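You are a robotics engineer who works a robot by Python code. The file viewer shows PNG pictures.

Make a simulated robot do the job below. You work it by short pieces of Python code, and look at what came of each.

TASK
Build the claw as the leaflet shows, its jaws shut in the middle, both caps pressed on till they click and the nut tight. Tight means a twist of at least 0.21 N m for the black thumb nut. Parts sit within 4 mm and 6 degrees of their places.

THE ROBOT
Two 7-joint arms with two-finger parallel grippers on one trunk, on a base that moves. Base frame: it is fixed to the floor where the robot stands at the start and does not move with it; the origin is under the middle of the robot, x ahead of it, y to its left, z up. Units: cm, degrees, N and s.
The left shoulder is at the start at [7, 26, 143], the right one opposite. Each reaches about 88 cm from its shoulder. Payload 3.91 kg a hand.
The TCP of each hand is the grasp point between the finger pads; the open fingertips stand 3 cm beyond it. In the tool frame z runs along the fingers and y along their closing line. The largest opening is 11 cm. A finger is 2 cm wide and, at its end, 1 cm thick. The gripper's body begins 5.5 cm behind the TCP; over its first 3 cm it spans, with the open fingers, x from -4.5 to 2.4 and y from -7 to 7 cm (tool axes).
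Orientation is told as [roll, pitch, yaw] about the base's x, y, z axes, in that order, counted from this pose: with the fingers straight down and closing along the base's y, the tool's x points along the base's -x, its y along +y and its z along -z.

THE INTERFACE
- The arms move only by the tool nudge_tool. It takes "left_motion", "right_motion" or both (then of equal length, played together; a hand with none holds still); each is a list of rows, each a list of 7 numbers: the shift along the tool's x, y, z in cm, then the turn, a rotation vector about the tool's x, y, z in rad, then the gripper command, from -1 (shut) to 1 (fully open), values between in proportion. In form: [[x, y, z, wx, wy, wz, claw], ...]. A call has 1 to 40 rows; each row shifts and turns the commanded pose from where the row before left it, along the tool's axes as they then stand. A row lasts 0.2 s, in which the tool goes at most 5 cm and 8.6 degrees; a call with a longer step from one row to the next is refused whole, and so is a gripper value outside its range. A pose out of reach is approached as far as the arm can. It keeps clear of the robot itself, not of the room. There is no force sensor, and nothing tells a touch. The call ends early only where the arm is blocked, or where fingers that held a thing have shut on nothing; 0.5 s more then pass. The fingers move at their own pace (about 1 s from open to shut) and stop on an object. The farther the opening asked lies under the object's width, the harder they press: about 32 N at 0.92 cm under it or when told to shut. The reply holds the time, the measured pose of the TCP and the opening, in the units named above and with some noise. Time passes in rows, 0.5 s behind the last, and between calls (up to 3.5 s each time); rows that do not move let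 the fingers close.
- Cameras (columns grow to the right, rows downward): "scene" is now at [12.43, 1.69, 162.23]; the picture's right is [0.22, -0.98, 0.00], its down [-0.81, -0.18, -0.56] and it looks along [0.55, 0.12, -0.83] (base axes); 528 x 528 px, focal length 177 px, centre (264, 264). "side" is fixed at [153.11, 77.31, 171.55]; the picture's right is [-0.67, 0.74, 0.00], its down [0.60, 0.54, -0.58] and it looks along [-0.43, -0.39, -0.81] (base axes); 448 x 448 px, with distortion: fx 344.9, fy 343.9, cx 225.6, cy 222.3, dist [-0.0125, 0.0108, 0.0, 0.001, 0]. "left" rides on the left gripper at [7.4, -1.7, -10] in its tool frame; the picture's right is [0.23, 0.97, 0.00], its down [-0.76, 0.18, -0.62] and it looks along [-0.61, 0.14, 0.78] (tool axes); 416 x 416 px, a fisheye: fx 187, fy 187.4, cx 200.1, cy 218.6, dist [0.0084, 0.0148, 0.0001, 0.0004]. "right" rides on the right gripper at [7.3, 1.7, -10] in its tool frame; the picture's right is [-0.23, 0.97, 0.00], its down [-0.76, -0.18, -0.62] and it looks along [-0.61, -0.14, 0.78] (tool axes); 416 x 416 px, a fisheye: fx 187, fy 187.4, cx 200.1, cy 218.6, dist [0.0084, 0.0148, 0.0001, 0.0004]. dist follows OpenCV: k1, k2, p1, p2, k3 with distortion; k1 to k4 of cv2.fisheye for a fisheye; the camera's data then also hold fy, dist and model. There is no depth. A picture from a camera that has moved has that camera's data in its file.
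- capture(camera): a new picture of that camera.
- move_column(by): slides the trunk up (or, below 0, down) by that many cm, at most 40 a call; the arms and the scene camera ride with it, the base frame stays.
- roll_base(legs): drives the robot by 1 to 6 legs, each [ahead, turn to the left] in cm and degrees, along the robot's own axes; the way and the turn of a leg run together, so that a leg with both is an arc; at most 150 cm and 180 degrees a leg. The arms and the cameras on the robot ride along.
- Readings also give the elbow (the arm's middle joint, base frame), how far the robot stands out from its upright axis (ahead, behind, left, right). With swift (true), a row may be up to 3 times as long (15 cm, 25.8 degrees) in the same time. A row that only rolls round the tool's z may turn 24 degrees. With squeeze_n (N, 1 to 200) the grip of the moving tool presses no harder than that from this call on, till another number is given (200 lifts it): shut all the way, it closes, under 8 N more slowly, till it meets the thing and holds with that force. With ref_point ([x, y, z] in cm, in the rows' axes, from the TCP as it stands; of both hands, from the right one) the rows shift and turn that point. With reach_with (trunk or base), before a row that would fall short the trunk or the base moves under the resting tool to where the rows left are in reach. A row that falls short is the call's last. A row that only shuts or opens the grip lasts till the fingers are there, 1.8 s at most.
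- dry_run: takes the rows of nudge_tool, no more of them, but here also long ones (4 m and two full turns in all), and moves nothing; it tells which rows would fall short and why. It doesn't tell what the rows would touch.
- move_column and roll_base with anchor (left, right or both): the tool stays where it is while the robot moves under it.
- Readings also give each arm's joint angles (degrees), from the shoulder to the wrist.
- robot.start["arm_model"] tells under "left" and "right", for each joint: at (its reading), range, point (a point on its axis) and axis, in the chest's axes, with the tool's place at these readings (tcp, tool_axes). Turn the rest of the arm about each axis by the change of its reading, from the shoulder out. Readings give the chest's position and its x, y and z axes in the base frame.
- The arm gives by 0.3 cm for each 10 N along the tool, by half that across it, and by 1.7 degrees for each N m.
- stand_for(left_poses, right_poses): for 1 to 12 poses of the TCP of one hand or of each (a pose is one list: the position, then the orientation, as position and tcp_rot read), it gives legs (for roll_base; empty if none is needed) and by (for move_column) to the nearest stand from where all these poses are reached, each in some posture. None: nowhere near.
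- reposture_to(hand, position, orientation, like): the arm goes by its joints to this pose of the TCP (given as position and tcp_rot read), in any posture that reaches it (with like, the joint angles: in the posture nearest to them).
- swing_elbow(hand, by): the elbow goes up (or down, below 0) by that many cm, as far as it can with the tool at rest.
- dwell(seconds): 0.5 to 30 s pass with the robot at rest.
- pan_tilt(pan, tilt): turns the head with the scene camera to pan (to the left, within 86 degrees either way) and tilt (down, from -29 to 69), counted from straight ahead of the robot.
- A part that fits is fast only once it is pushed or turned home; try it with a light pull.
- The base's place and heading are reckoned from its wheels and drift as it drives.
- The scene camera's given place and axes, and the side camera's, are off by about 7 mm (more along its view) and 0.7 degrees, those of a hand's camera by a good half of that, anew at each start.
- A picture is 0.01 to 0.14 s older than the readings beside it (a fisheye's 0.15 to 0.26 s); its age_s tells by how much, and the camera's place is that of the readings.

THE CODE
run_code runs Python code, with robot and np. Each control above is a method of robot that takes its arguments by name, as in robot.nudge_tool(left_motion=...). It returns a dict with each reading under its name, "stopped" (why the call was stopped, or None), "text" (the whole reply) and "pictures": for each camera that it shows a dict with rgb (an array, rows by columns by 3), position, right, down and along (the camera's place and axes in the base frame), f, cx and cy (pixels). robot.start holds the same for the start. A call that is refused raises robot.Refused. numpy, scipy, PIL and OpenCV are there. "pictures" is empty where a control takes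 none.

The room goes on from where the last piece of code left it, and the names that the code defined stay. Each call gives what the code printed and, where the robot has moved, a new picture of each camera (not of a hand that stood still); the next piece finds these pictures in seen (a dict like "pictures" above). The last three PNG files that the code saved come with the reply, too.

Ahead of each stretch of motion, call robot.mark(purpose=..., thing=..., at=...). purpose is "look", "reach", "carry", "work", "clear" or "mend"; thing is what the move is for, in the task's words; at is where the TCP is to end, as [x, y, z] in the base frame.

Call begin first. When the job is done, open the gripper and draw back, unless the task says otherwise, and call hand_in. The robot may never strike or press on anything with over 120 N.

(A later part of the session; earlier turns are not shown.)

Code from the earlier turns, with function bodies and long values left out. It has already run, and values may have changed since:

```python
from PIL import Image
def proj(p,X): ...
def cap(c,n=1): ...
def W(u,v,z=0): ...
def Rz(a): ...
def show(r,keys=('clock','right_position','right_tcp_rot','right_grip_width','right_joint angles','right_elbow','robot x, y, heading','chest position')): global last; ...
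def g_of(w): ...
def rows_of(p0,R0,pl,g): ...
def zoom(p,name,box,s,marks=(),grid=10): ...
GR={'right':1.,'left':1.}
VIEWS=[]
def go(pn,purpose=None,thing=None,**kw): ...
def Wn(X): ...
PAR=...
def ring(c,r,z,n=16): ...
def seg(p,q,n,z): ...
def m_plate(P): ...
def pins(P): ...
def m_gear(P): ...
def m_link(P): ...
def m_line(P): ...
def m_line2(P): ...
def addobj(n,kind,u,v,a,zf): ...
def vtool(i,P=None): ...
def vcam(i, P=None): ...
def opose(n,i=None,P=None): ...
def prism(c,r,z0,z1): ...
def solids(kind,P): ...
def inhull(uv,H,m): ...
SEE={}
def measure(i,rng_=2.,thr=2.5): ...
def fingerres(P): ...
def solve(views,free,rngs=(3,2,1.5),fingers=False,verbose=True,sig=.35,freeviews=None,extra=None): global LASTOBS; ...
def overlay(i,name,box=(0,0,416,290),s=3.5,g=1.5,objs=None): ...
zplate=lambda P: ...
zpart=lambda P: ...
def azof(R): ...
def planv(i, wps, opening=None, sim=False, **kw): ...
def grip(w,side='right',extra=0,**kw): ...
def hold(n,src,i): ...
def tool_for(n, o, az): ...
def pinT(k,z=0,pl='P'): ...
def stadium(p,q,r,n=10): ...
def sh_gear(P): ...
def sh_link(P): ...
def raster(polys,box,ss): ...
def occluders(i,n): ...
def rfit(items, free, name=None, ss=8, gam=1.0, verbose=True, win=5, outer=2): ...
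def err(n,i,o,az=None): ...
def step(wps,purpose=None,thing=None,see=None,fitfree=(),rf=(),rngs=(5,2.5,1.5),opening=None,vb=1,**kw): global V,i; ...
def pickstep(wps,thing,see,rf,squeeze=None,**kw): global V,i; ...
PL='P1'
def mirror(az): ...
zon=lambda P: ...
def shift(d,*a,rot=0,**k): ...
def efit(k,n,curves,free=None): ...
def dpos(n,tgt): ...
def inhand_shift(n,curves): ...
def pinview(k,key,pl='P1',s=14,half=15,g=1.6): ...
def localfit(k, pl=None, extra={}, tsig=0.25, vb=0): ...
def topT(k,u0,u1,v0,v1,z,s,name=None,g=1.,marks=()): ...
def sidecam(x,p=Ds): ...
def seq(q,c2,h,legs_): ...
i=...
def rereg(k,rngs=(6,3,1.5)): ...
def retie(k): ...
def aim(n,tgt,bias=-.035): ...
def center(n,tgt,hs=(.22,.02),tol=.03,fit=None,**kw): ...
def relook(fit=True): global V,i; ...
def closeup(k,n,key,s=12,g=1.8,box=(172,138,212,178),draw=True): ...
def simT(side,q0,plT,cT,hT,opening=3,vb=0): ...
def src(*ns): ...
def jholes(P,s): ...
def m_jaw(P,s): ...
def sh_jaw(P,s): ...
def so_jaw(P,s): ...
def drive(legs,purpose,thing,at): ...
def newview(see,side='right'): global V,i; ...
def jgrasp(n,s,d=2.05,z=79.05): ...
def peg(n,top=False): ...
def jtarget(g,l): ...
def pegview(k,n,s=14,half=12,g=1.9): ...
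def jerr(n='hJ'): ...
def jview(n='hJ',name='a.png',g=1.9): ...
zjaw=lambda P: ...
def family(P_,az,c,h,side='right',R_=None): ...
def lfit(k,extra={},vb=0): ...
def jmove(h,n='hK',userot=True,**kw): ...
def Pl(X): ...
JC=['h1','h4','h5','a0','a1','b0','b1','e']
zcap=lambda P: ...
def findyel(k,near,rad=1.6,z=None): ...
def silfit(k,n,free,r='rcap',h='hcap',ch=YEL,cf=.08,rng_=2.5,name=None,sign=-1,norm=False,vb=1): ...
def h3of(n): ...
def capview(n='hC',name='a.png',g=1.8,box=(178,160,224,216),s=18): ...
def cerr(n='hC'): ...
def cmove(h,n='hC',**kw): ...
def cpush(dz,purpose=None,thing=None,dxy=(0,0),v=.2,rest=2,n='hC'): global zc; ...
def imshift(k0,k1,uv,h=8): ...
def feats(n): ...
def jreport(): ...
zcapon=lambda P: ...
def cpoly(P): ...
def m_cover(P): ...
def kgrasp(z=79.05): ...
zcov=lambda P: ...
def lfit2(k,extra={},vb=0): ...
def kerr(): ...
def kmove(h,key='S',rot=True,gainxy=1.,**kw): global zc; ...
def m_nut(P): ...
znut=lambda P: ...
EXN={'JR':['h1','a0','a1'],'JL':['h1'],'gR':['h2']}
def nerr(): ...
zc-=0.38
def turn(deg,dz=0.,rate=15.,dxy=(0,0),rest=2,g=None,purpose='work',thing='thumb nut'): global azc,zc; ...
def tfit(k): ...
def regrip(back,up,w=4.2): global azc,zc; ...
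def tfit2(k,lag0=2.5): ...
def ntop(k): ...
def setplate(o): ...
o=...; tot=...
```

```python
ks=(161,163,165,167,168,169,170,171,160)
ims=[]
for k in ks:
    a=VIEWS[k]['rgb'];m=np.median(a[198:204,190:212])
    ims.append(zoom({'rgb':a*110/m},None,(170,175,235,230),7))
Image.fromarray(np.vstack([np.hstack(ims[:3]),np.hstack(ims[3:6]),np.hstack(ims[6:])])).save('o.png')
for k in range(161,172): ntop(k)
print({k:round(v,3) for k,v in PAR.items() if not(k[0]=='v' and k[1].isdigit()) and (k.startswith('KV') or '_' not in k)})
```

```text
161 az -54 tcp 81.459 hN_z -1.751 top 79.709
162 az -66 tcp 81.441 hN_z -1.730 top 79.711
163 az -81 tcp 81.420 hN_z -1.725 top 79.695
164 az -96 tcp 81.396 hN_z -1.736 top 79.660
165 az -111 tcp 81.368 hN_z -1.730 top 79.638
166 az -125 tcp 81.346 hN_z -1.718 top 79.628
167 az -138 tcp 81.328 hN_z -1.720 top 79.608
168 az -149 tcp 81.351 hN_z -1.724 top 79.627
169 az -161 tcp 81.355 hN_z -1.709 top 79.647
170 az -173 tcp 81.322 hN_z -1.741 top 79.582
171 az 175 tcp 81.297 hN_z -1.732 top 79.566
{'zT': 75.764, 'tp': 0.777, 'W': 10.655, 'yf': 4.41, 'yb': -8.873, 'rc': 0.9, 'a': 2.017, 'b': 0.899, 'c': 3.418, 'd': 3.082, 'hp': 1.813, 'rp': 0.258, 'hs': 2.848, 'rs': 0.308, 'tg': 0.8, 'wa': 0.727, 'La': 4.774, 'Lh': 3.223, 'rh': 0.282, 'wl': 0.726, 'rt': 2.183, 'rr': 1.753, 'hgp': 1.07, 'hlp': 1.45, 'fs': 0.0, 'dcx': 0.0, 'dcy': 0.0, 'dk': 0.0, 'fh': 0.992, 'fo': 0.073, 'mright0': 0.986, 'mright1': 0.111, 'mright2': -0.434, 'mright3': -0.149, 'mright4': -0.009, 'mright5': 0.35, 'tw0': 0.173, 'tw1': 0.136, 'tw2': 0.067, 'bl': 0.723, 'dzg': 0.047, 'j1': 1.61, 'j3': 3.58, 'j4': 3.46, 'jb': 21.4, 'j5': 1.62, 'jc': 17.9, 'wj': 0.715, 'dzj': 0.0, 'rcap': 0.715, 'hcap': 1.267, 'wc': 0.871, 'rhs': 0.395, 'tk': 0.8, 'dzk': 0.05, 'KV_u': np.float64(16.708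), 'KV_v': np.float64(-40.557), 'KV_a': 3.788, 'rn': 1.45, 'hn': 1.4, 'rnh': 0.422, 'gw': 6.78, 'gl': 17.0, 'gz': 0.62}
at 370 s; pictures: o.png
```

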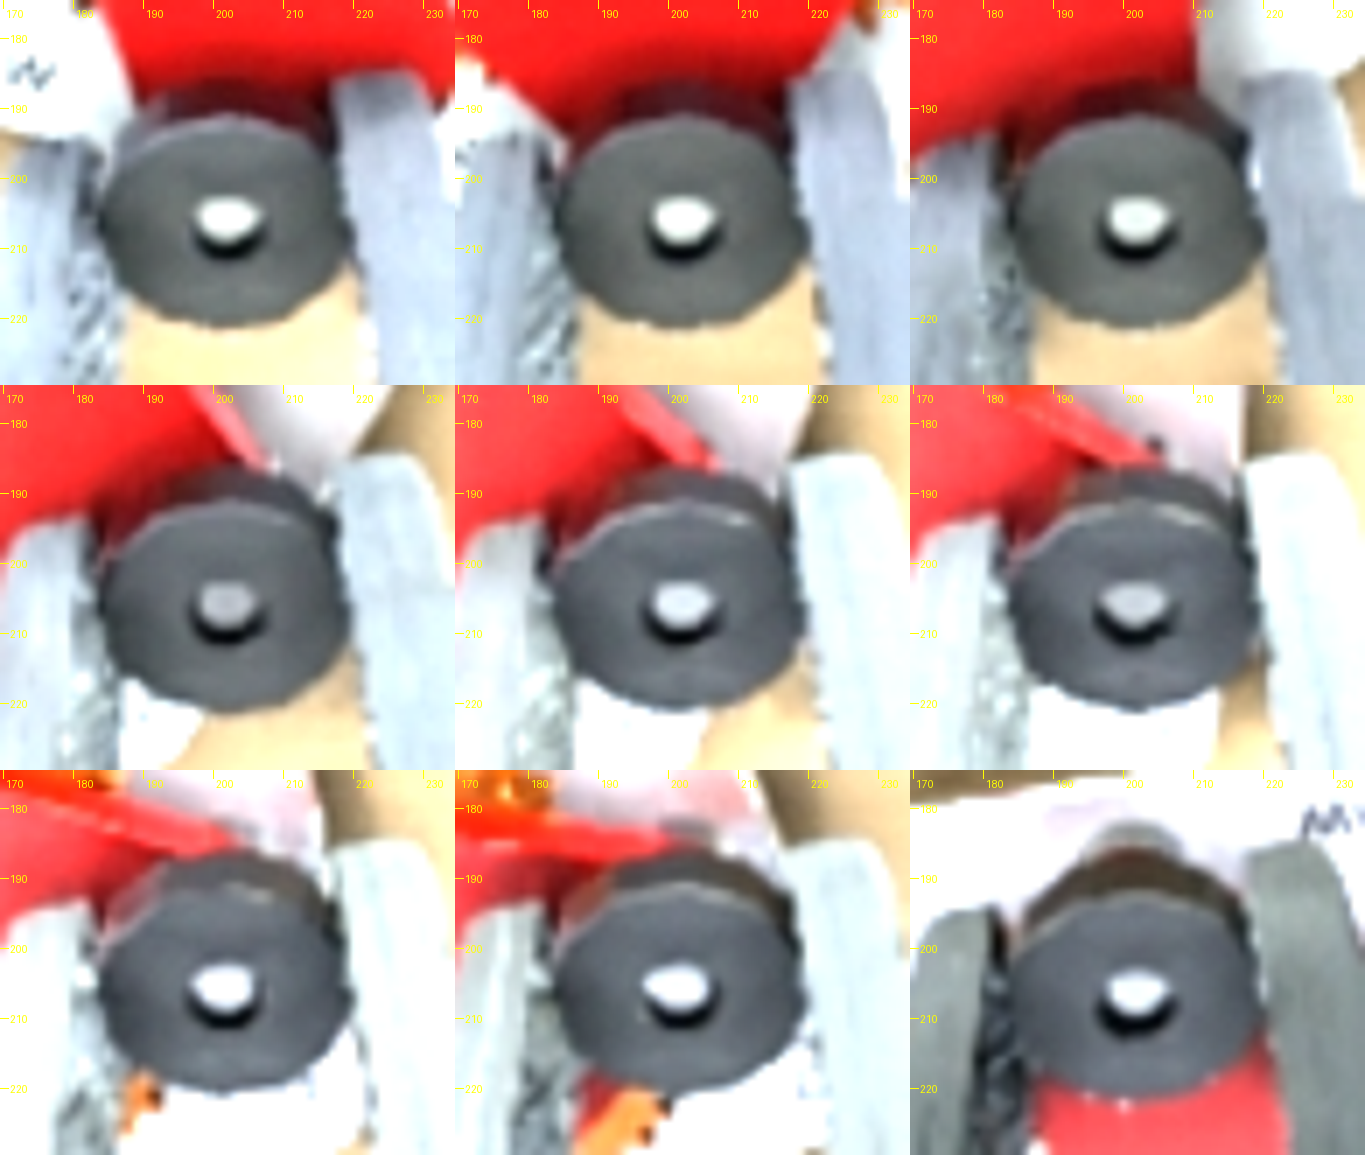

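```python
from scipy.ndimage import map_coordinates, gaussian_filter1d
def facets(k,zt=1.75,a0=125,a1=245,plot=False):
    p,Rt=vtool(k);cam=vcam(k);A=np.radians(np.arange(a0,a1,1.5));rr=np.arange(1.15,1.8,.01)
    X=p+(np.stack([np.outer(np.cos(A),rr),np.outer(np.sin(A),rr)+.03,np.full((len(A),len(rr)),zt)],-1).reshape(-1,3))@Rt.T
    uv=proj(cam,X);g=VIEWS[k]['rgb'];P=np.stack([map_coordinates(g[...,c],[uv[:,1],uv[:,0]],order=3).reshape(len(A),len(rr)) for c in range(3)],-1)
    inn=P[:,:8].mean(1,keepdims=True);out=P[:,-8:].mean(1,keepdims=True);d=out-inn;t=((P-inn)*d).sum(-1)/(d*d).sum(-1)
    r=rr[0]+.01*(1-np.clip(t,-.2,1.2)).sum(1);w=np.minimum(np.linalg.norm(d[:,0],axis=1),60)/60
    x=(A-A.mean())/(A[-1]-A[0]);res={}
    B=np.stack([x**j for j in range(4)]+[np.cos(12*A),np.sin(12*A)],1);c=np.linalg.lstsq(B*w[:,None],r*w,rcond=None)[0]
    return np.hypot(*c[-2:]),np.degrees(np.arctan2(c[-1],c[-2]))/12%30,((r-B@c)*w).std(),A,r-B[:,:4]@c[:4]
for k in list(range(114,172)):
    zt=1.92 if k<123 else 1.83 if k<135 else 1.75 if k<148 else 1.68 if k<161 else 1.73
    a,ph,s,A,r=facets(k,zt);print(k,'az %.0f amp %.3f vertex %.1f res %.3f w %.2f'%(azof(vtool(k)[1]),a,ph,s,VIEWS[k]['read']['right_grip_width']))
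```

```text
114 az 66 amp 0.006 vertex 13.1 res 0.028 w 2.82
115 az 66 amp 0.033 vertex 27.0 res 0.042 w 2.82
116 az 66 amp 0.012 vertex 11.0 res 0.019 w 2.82
117 az 66 amp 0.005 vertex 9.8 res 0.020 w 2.82
118 az -53 amp 0.021 vertex 14.0 res 0.012 w 2.82
119 az -173 amp 0.021 vertex 17.2 res 0.034 w 2.82
120 az 130 amp 0.039 vertex 14.0 res 0.023 w 2.82
121 az 99 amp 0.017 vertex 11.1 res 0.013 w 2.82
122 az 99 amp 0.016 vertex 11.2 res 0.013 w 2.82
123 az 66 amp 0.011 vertex 12.7 res 0.013 w 2.79
124 az 22 amp 0.009 vertex 13.5 res 0.025 w 2.79
125 az -6 amp 0.032 vertex 15.1 res 0.028 w 2.79
126 az -35 amp 0.023 vertex 14.2 res 0.014 w 2.79
127 az -65 amp 0.020 vertex 15.5 res 0.015 w 2.79
128 az -95 amp 0.030 vertex 17.6 res 0.024 w 2.79
129 az -124 amp 0.025 vertex 16.2 res 0.020 w 2.79
130 az -153 amp 0.033 vertex 15.2 res 0.025 w 2.79
131 az -177 amp 0.030 vertex 19.3 res 0.031 w 2.79
132 az 151 amp 0.045 vertex 3.4 res 0.033 w 2.79
133 az 126 amp 0.028 vertex 12.9 res 0.018 w 2.79
134 az 99 amp 0.011 vertex 12.9 res 0.011 w 2.79
135 az 66 amp 0.010 vertex 16.0 res 0.011 w 2.79
136 az 35 amp 0.030 vertex 15.1 res 0.019 w 2.79
137 az 11 amp 0.015 vertex 18.1 res 0.026 w 2.79
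138 az -11 amp 0.019 vertex 17.7 res 0.019 w 2.79
139 az -35 amp 0.017 vertex 18.3 res 0.011 w 2.79
140 az -60 amp 0.008 vertex 12.5 res 0.020 w 2.79
141 az -83 amp 0.013 vertex 18.9 res 0.016 w 2.79
142 az -109 amp 0.013 vertex 16.1 res 0.012 w 2.79
143 az -131 amp 0.020 vertex 14.2 res 0.017 w 2.79
144 az -173 amp 0.012 vertex 21.8 res 0.029 w 2.79
145 az 159 amp 0.035 vertex 17.9 res 0.019 w 2.79
146 az 126 amp 0.029 vertex 15.3 res 0.020 w 2.79
147 az 98 amp 0.013 vertex 13.1 res 0.012 w 2.79
148 az 67 amp 0.009 vertex 6.5 res 0.013 w 2.79
149 az 38 amp 0.030 vertex 15.8 res 0.017 w 2.79
150 az 10 amp 0.014 vertex 17.4 res 0.034 w 2.80
151 az -12 amp 0.017 vertex 18.2 res 0.019 w 2.79
152 az -37 amp 0.016 vertex 17.2 res 0.011 w 2.79
153 az -60 amp 0.016 vertex 12.9 res 0.018 w 2.79
154 az -84 amp 0.020 vertex 20.9 res 0.022 w 2.79
155 az -113 amp 0.026 vertex 21.4 res 0.014 w 2.79
156 az -141 amp 0.030 vertex 18.6 res 0.033 w 2.79
157 az -173 amp 0.004 vertex 24.8 res 0.024 w 2.80
158 az 156 amp 0.052 vertex 12.9 res 0.034 w 2.80
159 az 130 amp 0.015 vertex 10.0 res 0.017 w 2.79
160 az 100 amp 0.004 vertex 9.8 res 0.014 w 2.80
161 az -54 amp 0.017 vertex 16.6 res 0.018 w 2.79
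162 az -66 amp 0.019 vertex 13.6 res 0.021 w 2.79
163 az -81 amp 0.027 vertex 17.8 res 0.016 w 2.79
164 az -96 amp 0.027 vertex 17.9 res 0.013 w 2.79
165 az -111 amp 0.024 vertex 19.9 res 0.013 w 2.79
166 az -125 amp 0.020 vertex 16.9 res 0.017 w 2.79
167 az -138 amp 0.032 vertex 15.5 res 0.028 w 2.79
168 az -149 amp 0.039 vertex 18.2 res 0.024 w 2.79
169 az -161 amp 0.039 vertex 20.1 res 0.028 w 2.79
170 az -173 amp 0.006 vertex 9.5 res 0.037 w 2.80
171 az 175 amp 0.023 vertex 16.9 res 0.042 w 2.78
at 370 s; pictures: none, as the robot has not moved
```

```python
regrip(240,.58+.17+.35);o=tfit2(i,0);ntop(i);iref=i;rel0=o['rel'];a0=o['_a'];PAR['hN_z']=-2.1
if abs(last['right_grip_width']-2.8)<.05:
  for k,(dg,dz) in enumerate([(24,.75)]+[(24,.01)]*5):
    turn(dg,dz,6.1 if k==0 else 8.1,rest=3);tot+=dg;o=tfit2(i,.3)
    if o['rel']-rel0>1.5 or o['n']<30 or o['rlag']>.7 or abs(o['_a']-a0)>1.5 or abs(last['right_grip_width']-2.8)>.05: break
print(tot);ntop(i);nerr();overlay(i,'o.png',(40,0,380,340),3)
```

```text
clock 374.1 
right_position [65.33, 5.55, 81.75] ('T', array([ 16.29, -37.4 ,  81.75]))
right_grip_width 2.8 
right_joint angles [-15.1, 95.9, -68.2, 96.5, -6.4, -0.9, -148.9] 
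right_elbow [61.75, 6.91, 131.53] ('T', array([ 13.72, -34.56, 131.53]))
None
view 172 tool T [ 16.29 -37.26  81.64] tilt/az [ 0.12 -0.23] 53.97 mount [ 7.46  1.64 -9.85]
   azc 54.1 vis lag 0.10 (sd 0.10) read lag -0.08 rel 1.31 z 81.527 z-zc -0.267 plate {'_u': 16.44, '_v': -40.42, '_a': 3.98, 'n': 100, 'rel': np.float64(1.31), 'rlag': np.float64(-0.08)}
172 az 54 tcp 81.614 hN_z -2.032 top 79.582
clock 375.6 
right_position [65.26, 5.58, 81.57] ('T', array([ 16.24, -37.34,  81.57]))
right_grip_width 2.84 
right_joint angles [-14.0, 95.5, -68.8, 95.8, -7.2, -0.4, -125.8] 
right_elbow [61.83, 7.23, 131.39] ('T', array([ 13.93, -34.31, 131.39]))
None
view 173 tool T [ 16.32 -37.35  81.54] tilt/az [-0.03 -0.12] 30.59 mount [ 7.41  1.77 -9.93]
   azc 30.1 vis lag 0.86 (sd 0.12) read lag 0.54 rel 6.01 z 81.477 z-zc 0.433 plate {'_u': 16.27, '_v': -40.41, '_a': 0.05, 'n': 98, 'rel': np.float64(6.01), 'rlag': np.float64(0.54)}
1476.0000000000005
173 az 27 tcp 81.268 hN_z -2.189 top 79.080
nut-stud [0.019, 0.305, -1.622] tool xy [0.159, -0.265] z 81.268 zc 81.045 az 27.26 tilt [-0.03 -0.12]
at 376 s; pictures: scene, right, side, o.png
```

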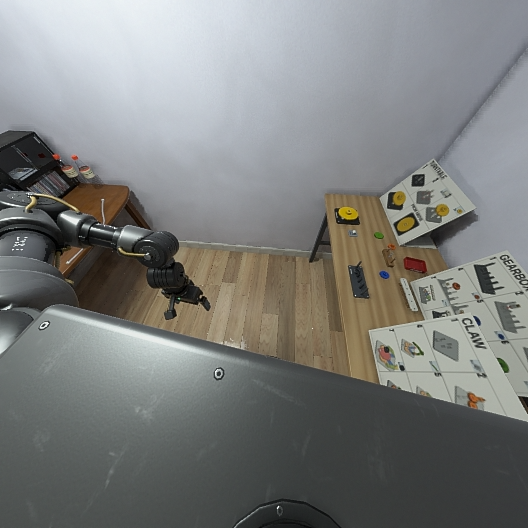

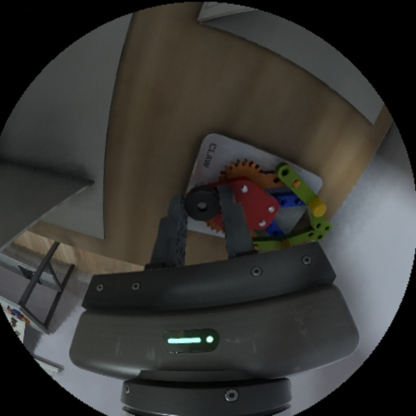

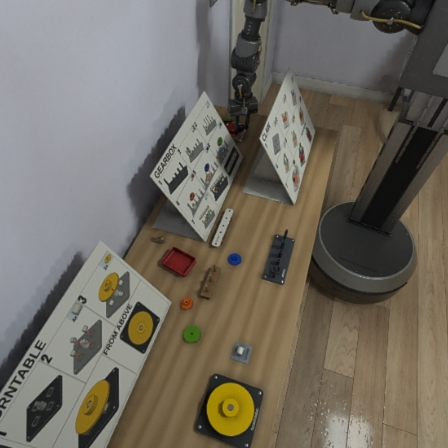

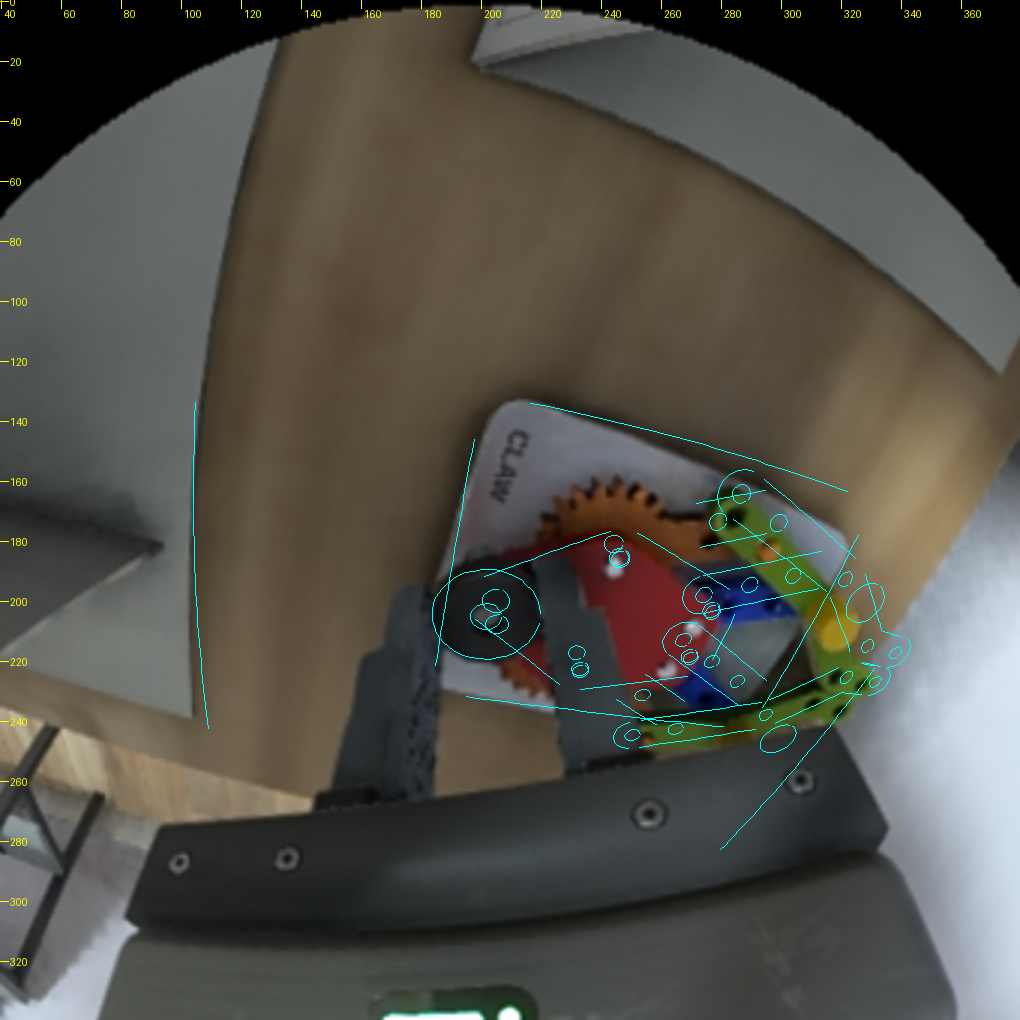

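```python
for j in range(6): PAR['v%d_%d'%(i,j)]=0.
setplate(o);o=tfit2(i,.3);setplate(o);o=tfit2(i,.3);setplate(o);ntop(i);nerr()
print(facets(172,2.03)[:3],facets(173,2.0)[:3])
print(last['text'])
overlay(i,'o.png',(150,100,370,320),4)
```

```text
azc 30.1 vis lag 0.85 (sd 0.12) read lag 0.54 rel 6.01 z 81.470 z-zc 0.425 plate {'_u': 16.27, '_v': -40.41, '_a': 0.04, 'n': 109, 'rel': np.float64(6.01), 'rlag': np.float64(0.54)}
   azc 30.1 vis lag 0.85 (sd 0.12) read lag 0.54 rel 6.01 z 81.470 z-zc 0.425 plate {'_u': 16.27, '_v': -40.41, '_a': 0.04, 'n': 109, 'rel': np.float64(6.01), 'rlag': np.float64(0.54)}
173 az 31 tcp 81.527 hN_z -1.938 top 79.589
nut-stud [0.048, 0.04, -1.362] tool xy [0.064, -0.012] z 81.527 zc 81.045 az 30.78 tilt [-0.02 -0.12]
(np.float64(0.032276571011253245), np.float64(11.378048804828929), np.float64(0.022049931808064447)) (np.float64(0.019828900755089134), np.float64(6.339098616963374), np.float64(0.022583703126575806))
clock: 375.6
left_position: [48.85, 106.6, 89.71]
left_tcp_rot: [0.0, 0.2, 19.8]
left_grip_width: 11.01
left_joint angles: [77.7, 56.7, -115.2, 135.1, -68.1, -29.4, 164.2]
left_elbow: [40.55, 127.17, 124.5]
right_position: [65.26, 5.58, 81.57]
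right_tcp_rot: [0.0, -0.1, -122.3]
right_grip_width: 2.84
right_joint angles: [-14.0, 95.5, -68.8, 95.8, -7.2, -0.4, -125.8]
right_elbow: [61.83, 7.23, 131.39]
right joints allow a turn about the tool's z of: [300.0, -40.0]
trunk travel left (down, up): [-81.8, 12.2]
robot x, y, heading: [32.15, 64.41, 19.9]
stands out: [39.9, 28.4, 63.7, 72.5]
chest position: [32.06, 64.66, 130.87]
chest axes: [[0.9409, 0.3387, 0.0001], [-0.3387, 0.9409, -0.0019], [-0.0008, 0.0017, 1.0]]
head pan, tilt: [12.7, 55.8]
at 376 s; pictures: o.png
```

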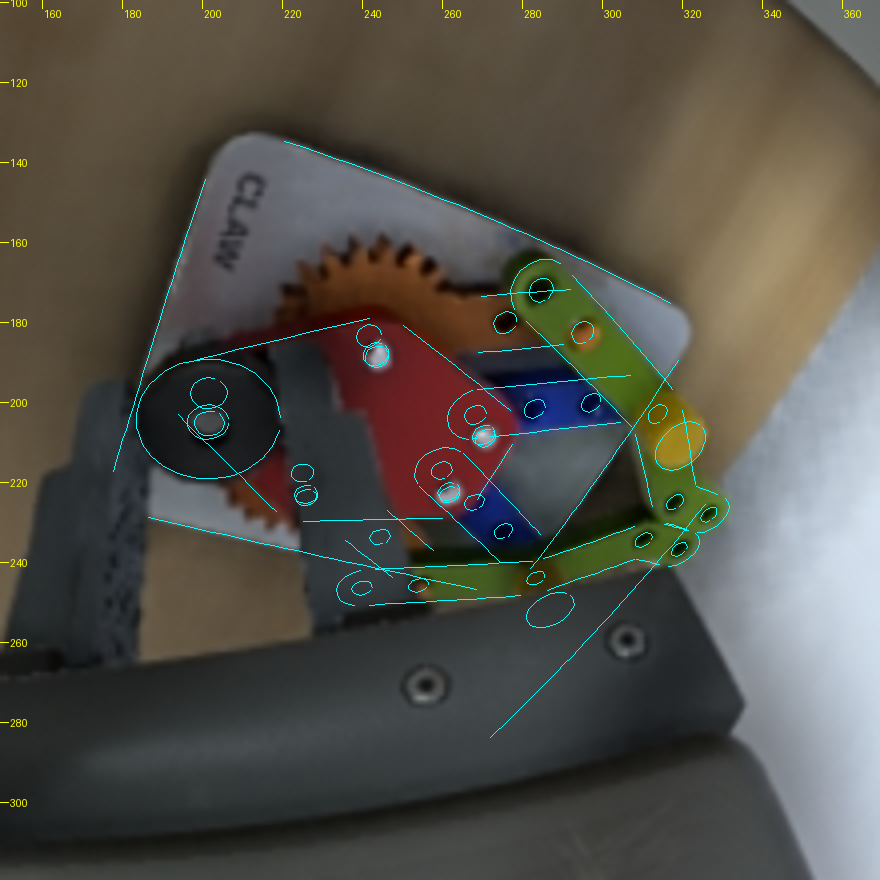

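```python
PAR['hN_z']=-2.0
turn(6,.06,1.5,rest=4);tot+=6;o=tfit2(i,.3);setplate(o);o=tfit2(i,.3);setplate(o);ntop(i);nerr()
print(facets(i,1.9)[:3])
overlay(i,'o.png',(150,100,370,320),4)
```

```text
clock 377.3 
right_position [65.29, 5.65, 81.51] ('T', array([ 16.29, -37.29,  81.51]))
right_grip_width 2.89 
right_joint angles [-13.7, 95.4, -68.9, 95.9, -7.4, -1.0, -119.7] 
right_elbow [61.4, 7.22, 131.25] ('T', array([ 13.54, -34.12, 131.25]))
None
view 174 tool T [ 16.34 -37.32  81.52] tilt/az [-0.15 -0.52] 24.49 mount [ 7.38  1.75 -9.97]
   azc 24.1 vis lag 0.77 (sd 0.13) read lag 0.44 rel 5.99 z 81.363 z-zc 0.379 plate {'_u': 16.29, '_v': -40.4, '_a': -0.02, 'n': 109, 'rel': np.float64(5.99), 'rlag': np.float64(0.44)}
   azc 24.1 vis lag 0.77 (sd 0.13) read lag 0.44 rel 6.00 z 81.365 z-zc 0.380 plate {'_u': 16.29, '_v': -40.41, '_a': -0.03, 'n': 108, 'rel': np.float64(6.0), 'rlag': np.float64(0.44)}
174 az 25 tcp 81.415 hN_z -1.858 top 79.558
nut-stud [0.033, 0.019, -1.374] tool xy [0.046, -0.014] z 81.415 zc 80.985 az 24.56 tilt [-0.14 -0.52]
(np.float64(0.012399138415262162), np.float64(28.818237186150103), np.float64(0.021944189211615762))
at 377 s; pictures: scene, right, side, o.png
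```

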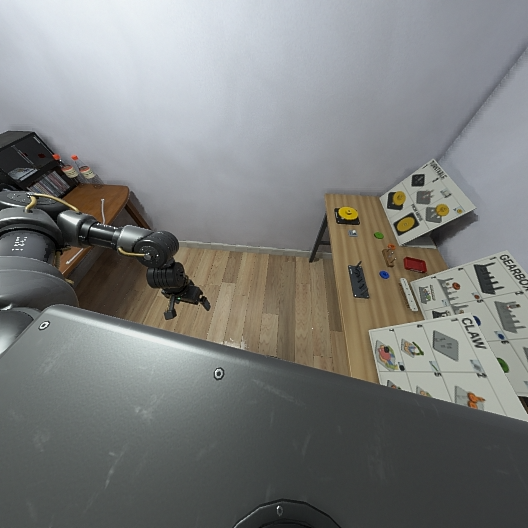

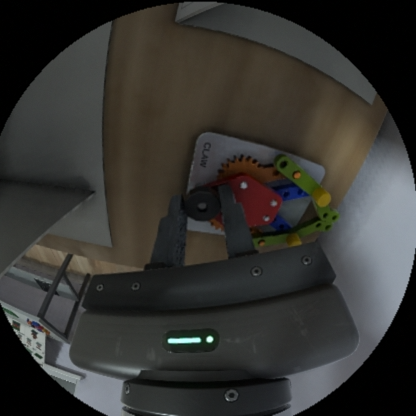

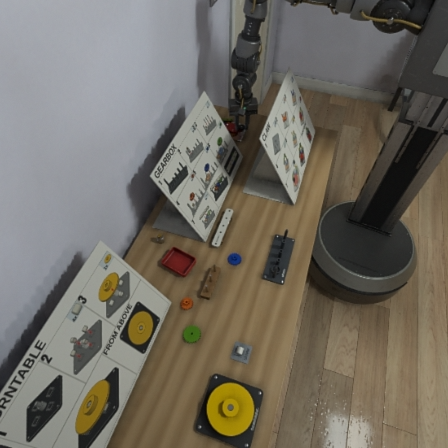

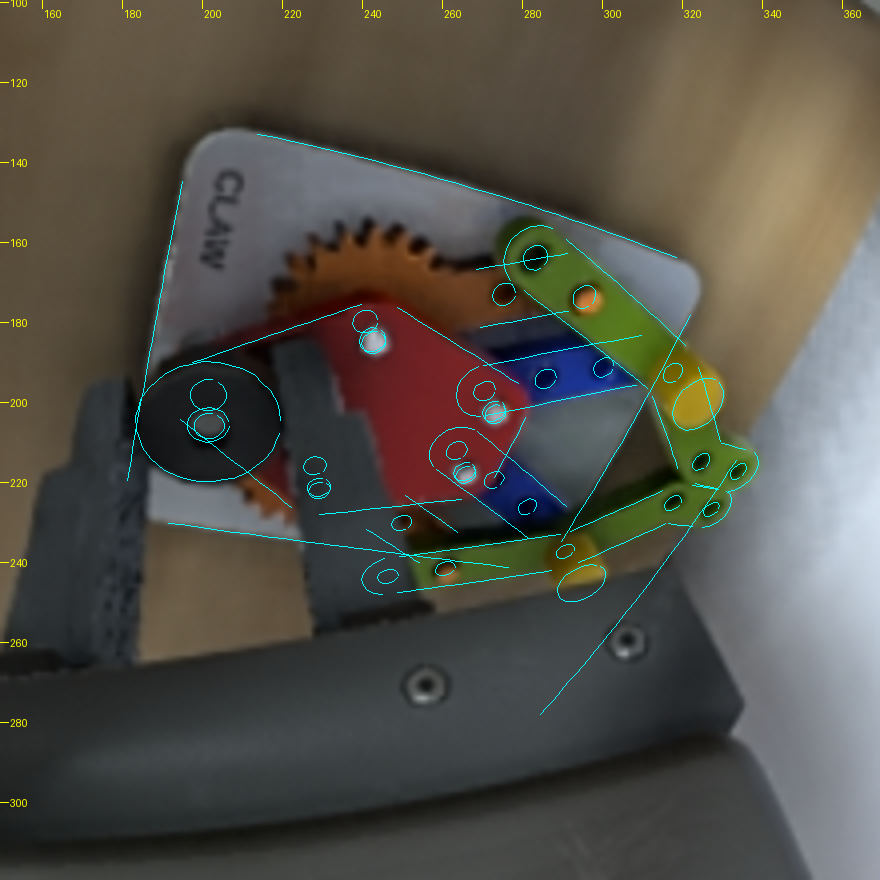

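```python
p,Rt=vtool(i);GR['right']=g=g_of(4.6)
robot.mark(purpose='clear',thing='thumb nut',at=W(p[0],p[1],p[2]+.1).round(1).tolist())
r=robot.nudge_tool(right_motion=[[0,0,-.35,0,0,0,-1.],[0,0,-.35,0,0,0,g],[0,0,0,0,0,0,g],[0,0,0,0,0,0,g],[0,0,0,0,0,0,g]]);zc+=.7
show(r,('clock','right_position','right_grip_width','right_joint angles'));newview({n:v for n,v in SEE[i].items() if n!='hN'})
o=tfit2(i,0);setplate(o);lfit2(i,EXN)
efit(i,'JL',JC);efit(i,'JR',JC);jreport()
overlay(i,'o.png',(150,100,370,320),4)
```

```text
clock 378.5 
right_position [65.26, 5.6, 81.59] ('T', array([ 16.25, -37.32,  81.59]))
right_grip_width 4.59 
right_joint angles [-13.9, 95.7, -69.3, 96.3, -6.7, -0.9, -118.9] 
view 175 tool T [ 16.28 -37.4   81.52] tilt/az [ 0.02 -0.19] 23.84 mount [ 7.34  1.81 -9.88]
   azc 24.1 vis lag 0.04 (sd 0.13) read lag -0.21 rel 5.32 z 81.525 z-zc -0.159 plate {'_u': 16.28, '_v': -40.44, '_a': -0.08, 'n': 127, 'rel': np.float64(5.32), 'rlag': np.float64(-0.21)}
JL_u=12.129(0.022) JL_v=-44.707(0.018) JL_a=-70.959(0.236)
v 175 [ 0.02  0.05  0.02 -0.01 -0.01  0.14]  JL.h4:16,0.58/0.25 JL.h5:16,0.30/0.14 JL.a0:6,-0.09/0.04 JL.a1:7,-0.23/0.21 JL.b0:7,-0.18/0.08 JL.b1:8,0.14/0.19
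rms 0.347
JR_u=20.389(0.006) JR_v=-44.805(0.009) JR_a=-108.415(0.092)
v 175 [ 0.02  0.05  0.02 -0.01 -0.01  0.14]  JR.h1:16,-0.05/0.23 JR.h4:16,0.55/0.25 JR.h5:16,0.37/0.41 JR.a0:16,0.12/0.18 JR.a1:16,0.23/0.16 JR.b0:10,-0.03/0.28 JR.b1:8,-0.36/0.41 JR.e:9,0.51/0.15
rms 0.377
JL [[-4.67, -2.75], [-4.14, -4.27], [-2.97, -7.66], [-0.72, -10.29], [-0.69, -11.91]] theta link 26.0 gear 26.4 yaw 19.1
JR [[4.63, -2.83], [4.12, -4.36], [2.99, -7.76], [0.78, -10.42], [0.77, -12.04]] theta link 25.7 gear 25.7 yaw -18.3
at 378 s; pictures: scene, right, side, o.png
```

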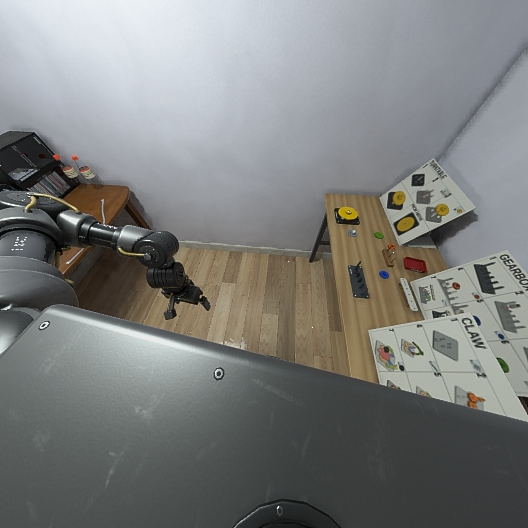

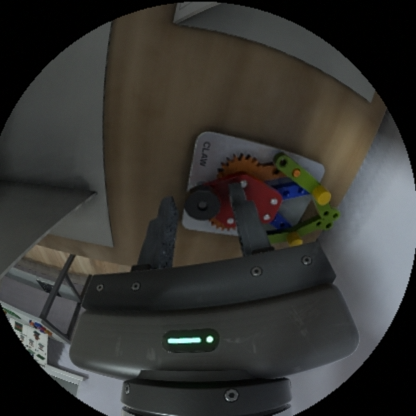

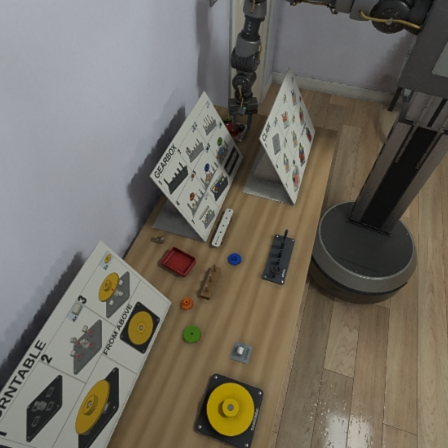

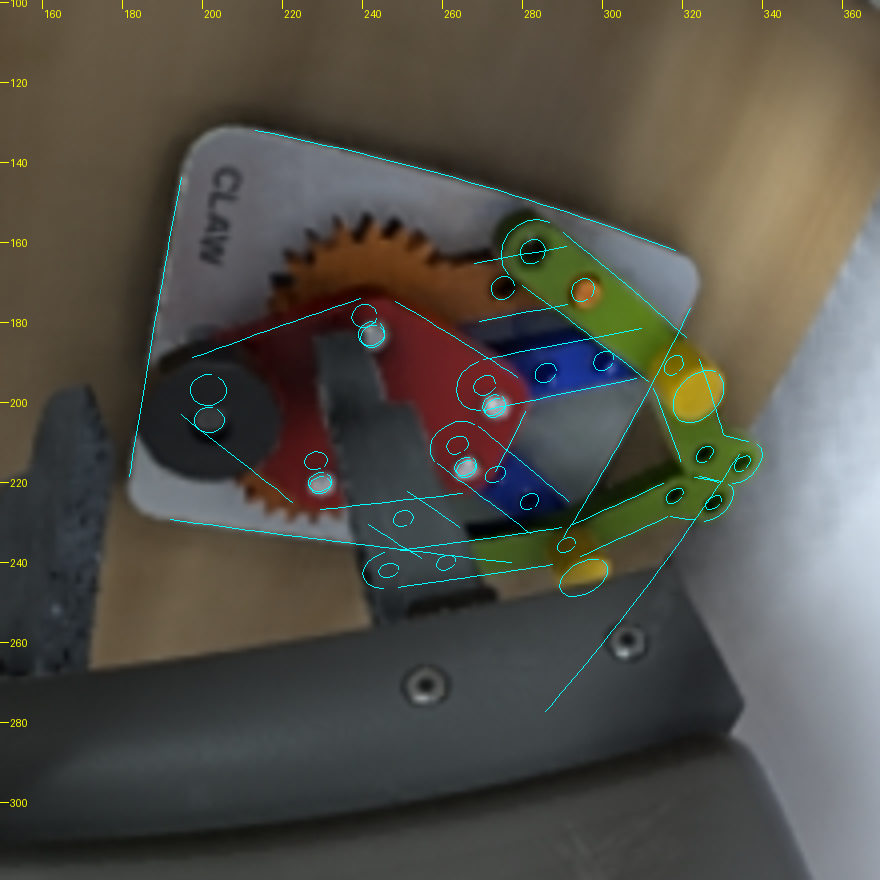

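```python
p,Rt=vtool(i)
pn=planv(i,[(p+[0,0,4],Rt),(np.array([16.4,-38.5,100.]),Rt)],sim=True,v=2.5,rest=3);print(len(pn['pl']))
print(robot.dry_run(right_motion=rows_of(pn['p'],pn['R'],pn['pl'],GR['right']))['text'])
```

```text
sim 13 [ -11.  124.  -79.  113.    2.   10. -115.] el [ 17. -30. 149.] {'claw': 6.2, 'gear': 5.2, 'turn': 67.7, 'wall': 12.7} lim 23 
13
every row is in reach
at 378 s; pictures: scene, side
```

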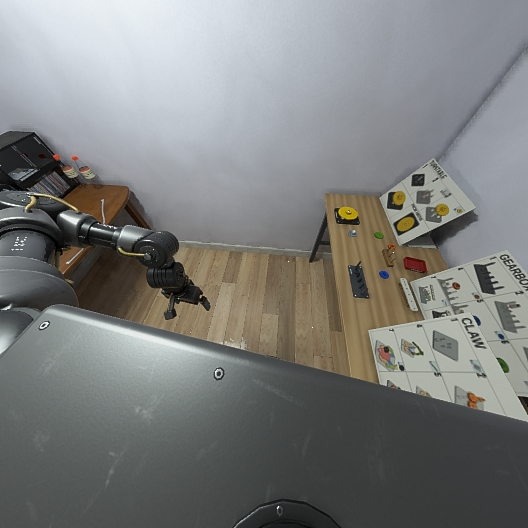

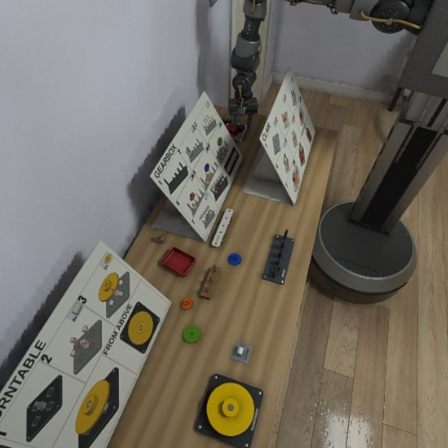

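```python
pn['g']=[g_of(4.6) if a[2]<86.5 else 1. for a,b in pn['pl']]
go(pn,'clear','claw');newview(SEE[i])
a=VIEWS[i]['rgb'];zoom({'rgb':255*np.clip(a/200,0,1)**.7},'o.png',(160,90,300,190),7);print(last['stopped'])
```

```text
clock 381.1 
right_position [65.68, 4.53, 99.99] ('T', array([ 16.13, -38.46,  99.99]))
right_grip_width 10.99 
right_joint angles [-11.1, 123.9, -78.9, 112.8, 1.8, 10.5, -114.6] 
right_elbow [62.94, 12.68, 148.66] ('T', array([ 17.4 , -29.96, 148.66]))
chest position [32.15, 64.49, 130.88] ('T', array([ 13.54,  30.19, 130.88]))
target [ 16.4 -38.5 100. ]
view 176 tool T [ 16.39 -38.5   99.97] tilt/az [0.02 0.  ] 23.81 mount [ 7.56  1.83 -9.94]
None
at 381 s; pictures: scene, right, side, o.png
```

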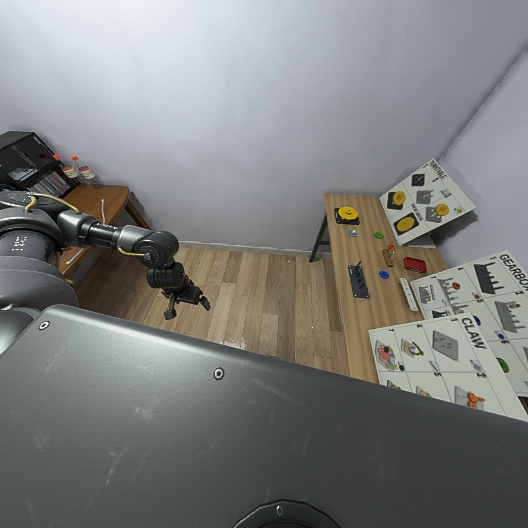

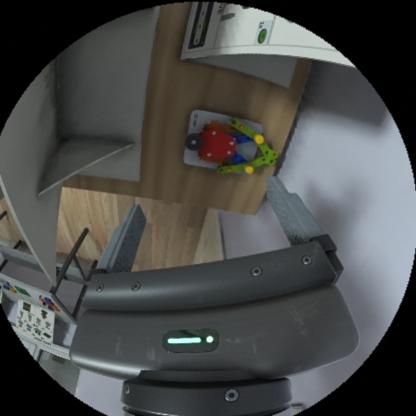

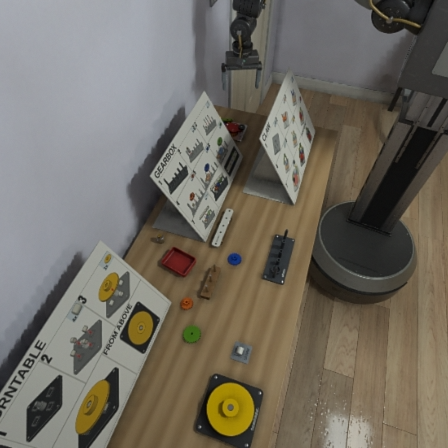

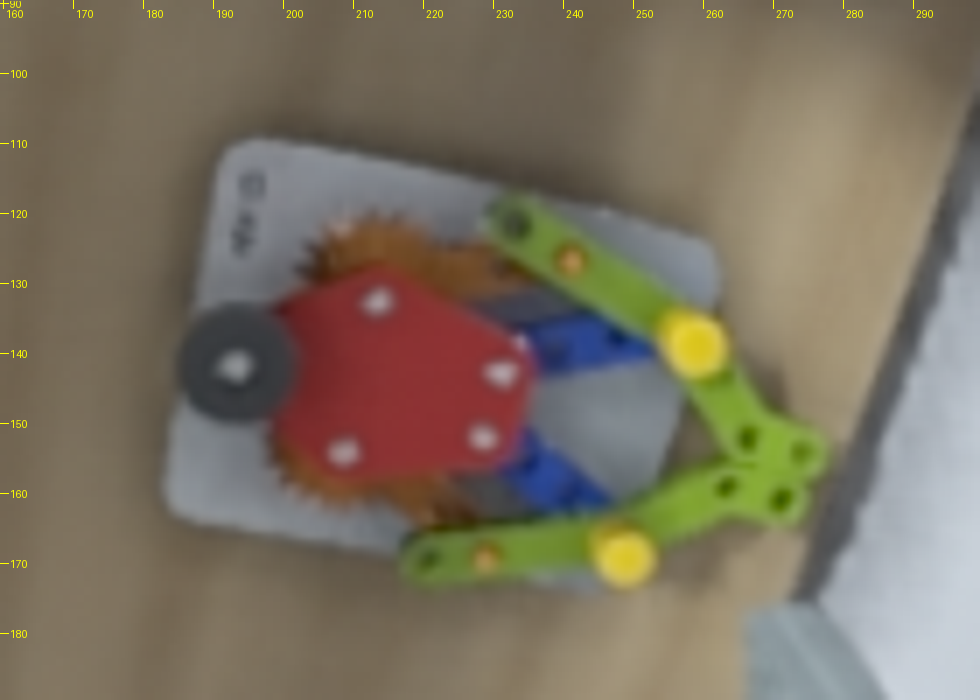

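```python
a=robot.start['pictures']['side'];b=cap('side',8)
Image.fromarray(np.hstack([zoom(a,None,(0,50,340,448),2,grid=0),zoom(b,None,(0,50,340,448),2,grid=0)])).save('o.png')
```

```text
at 381 s; pictures: o.png
```

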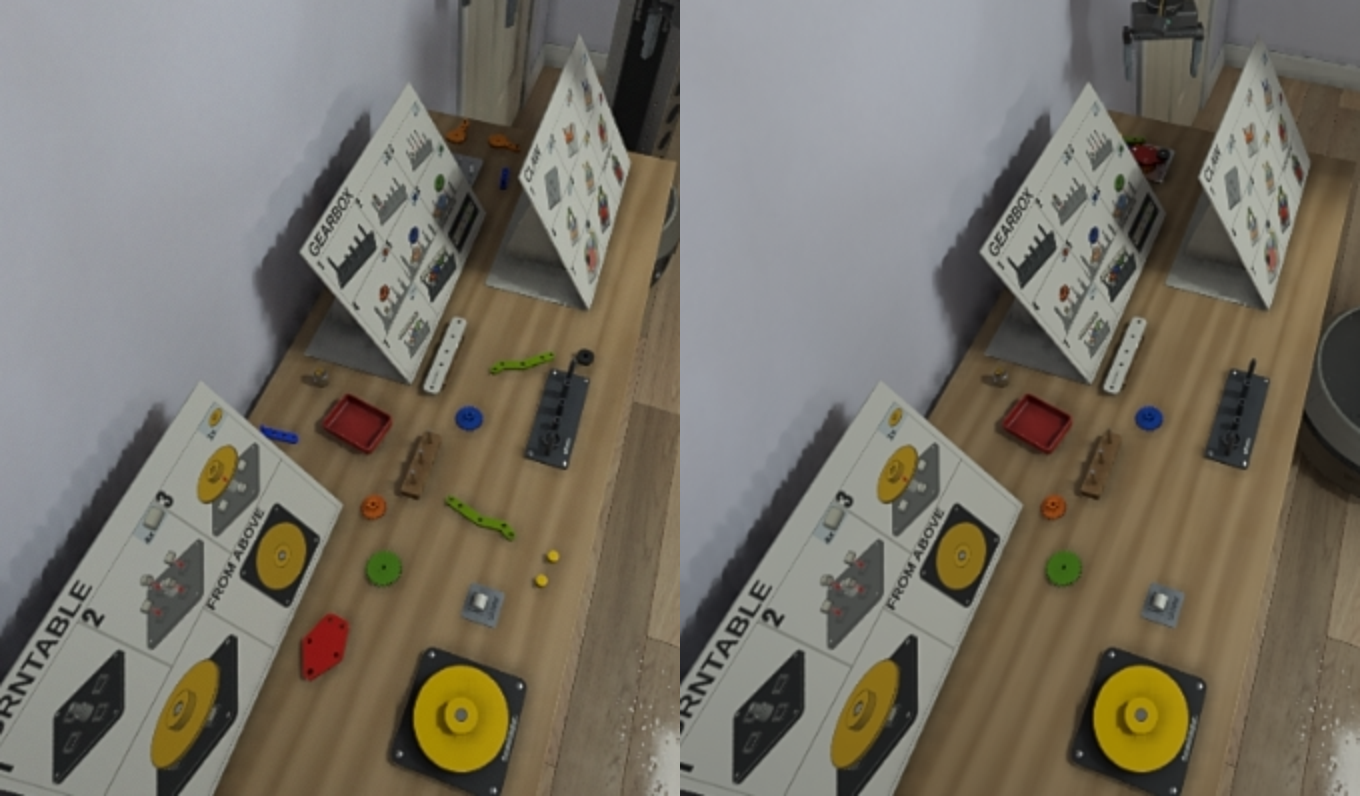

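Request:
hand_in()

```text
Handed in.
```

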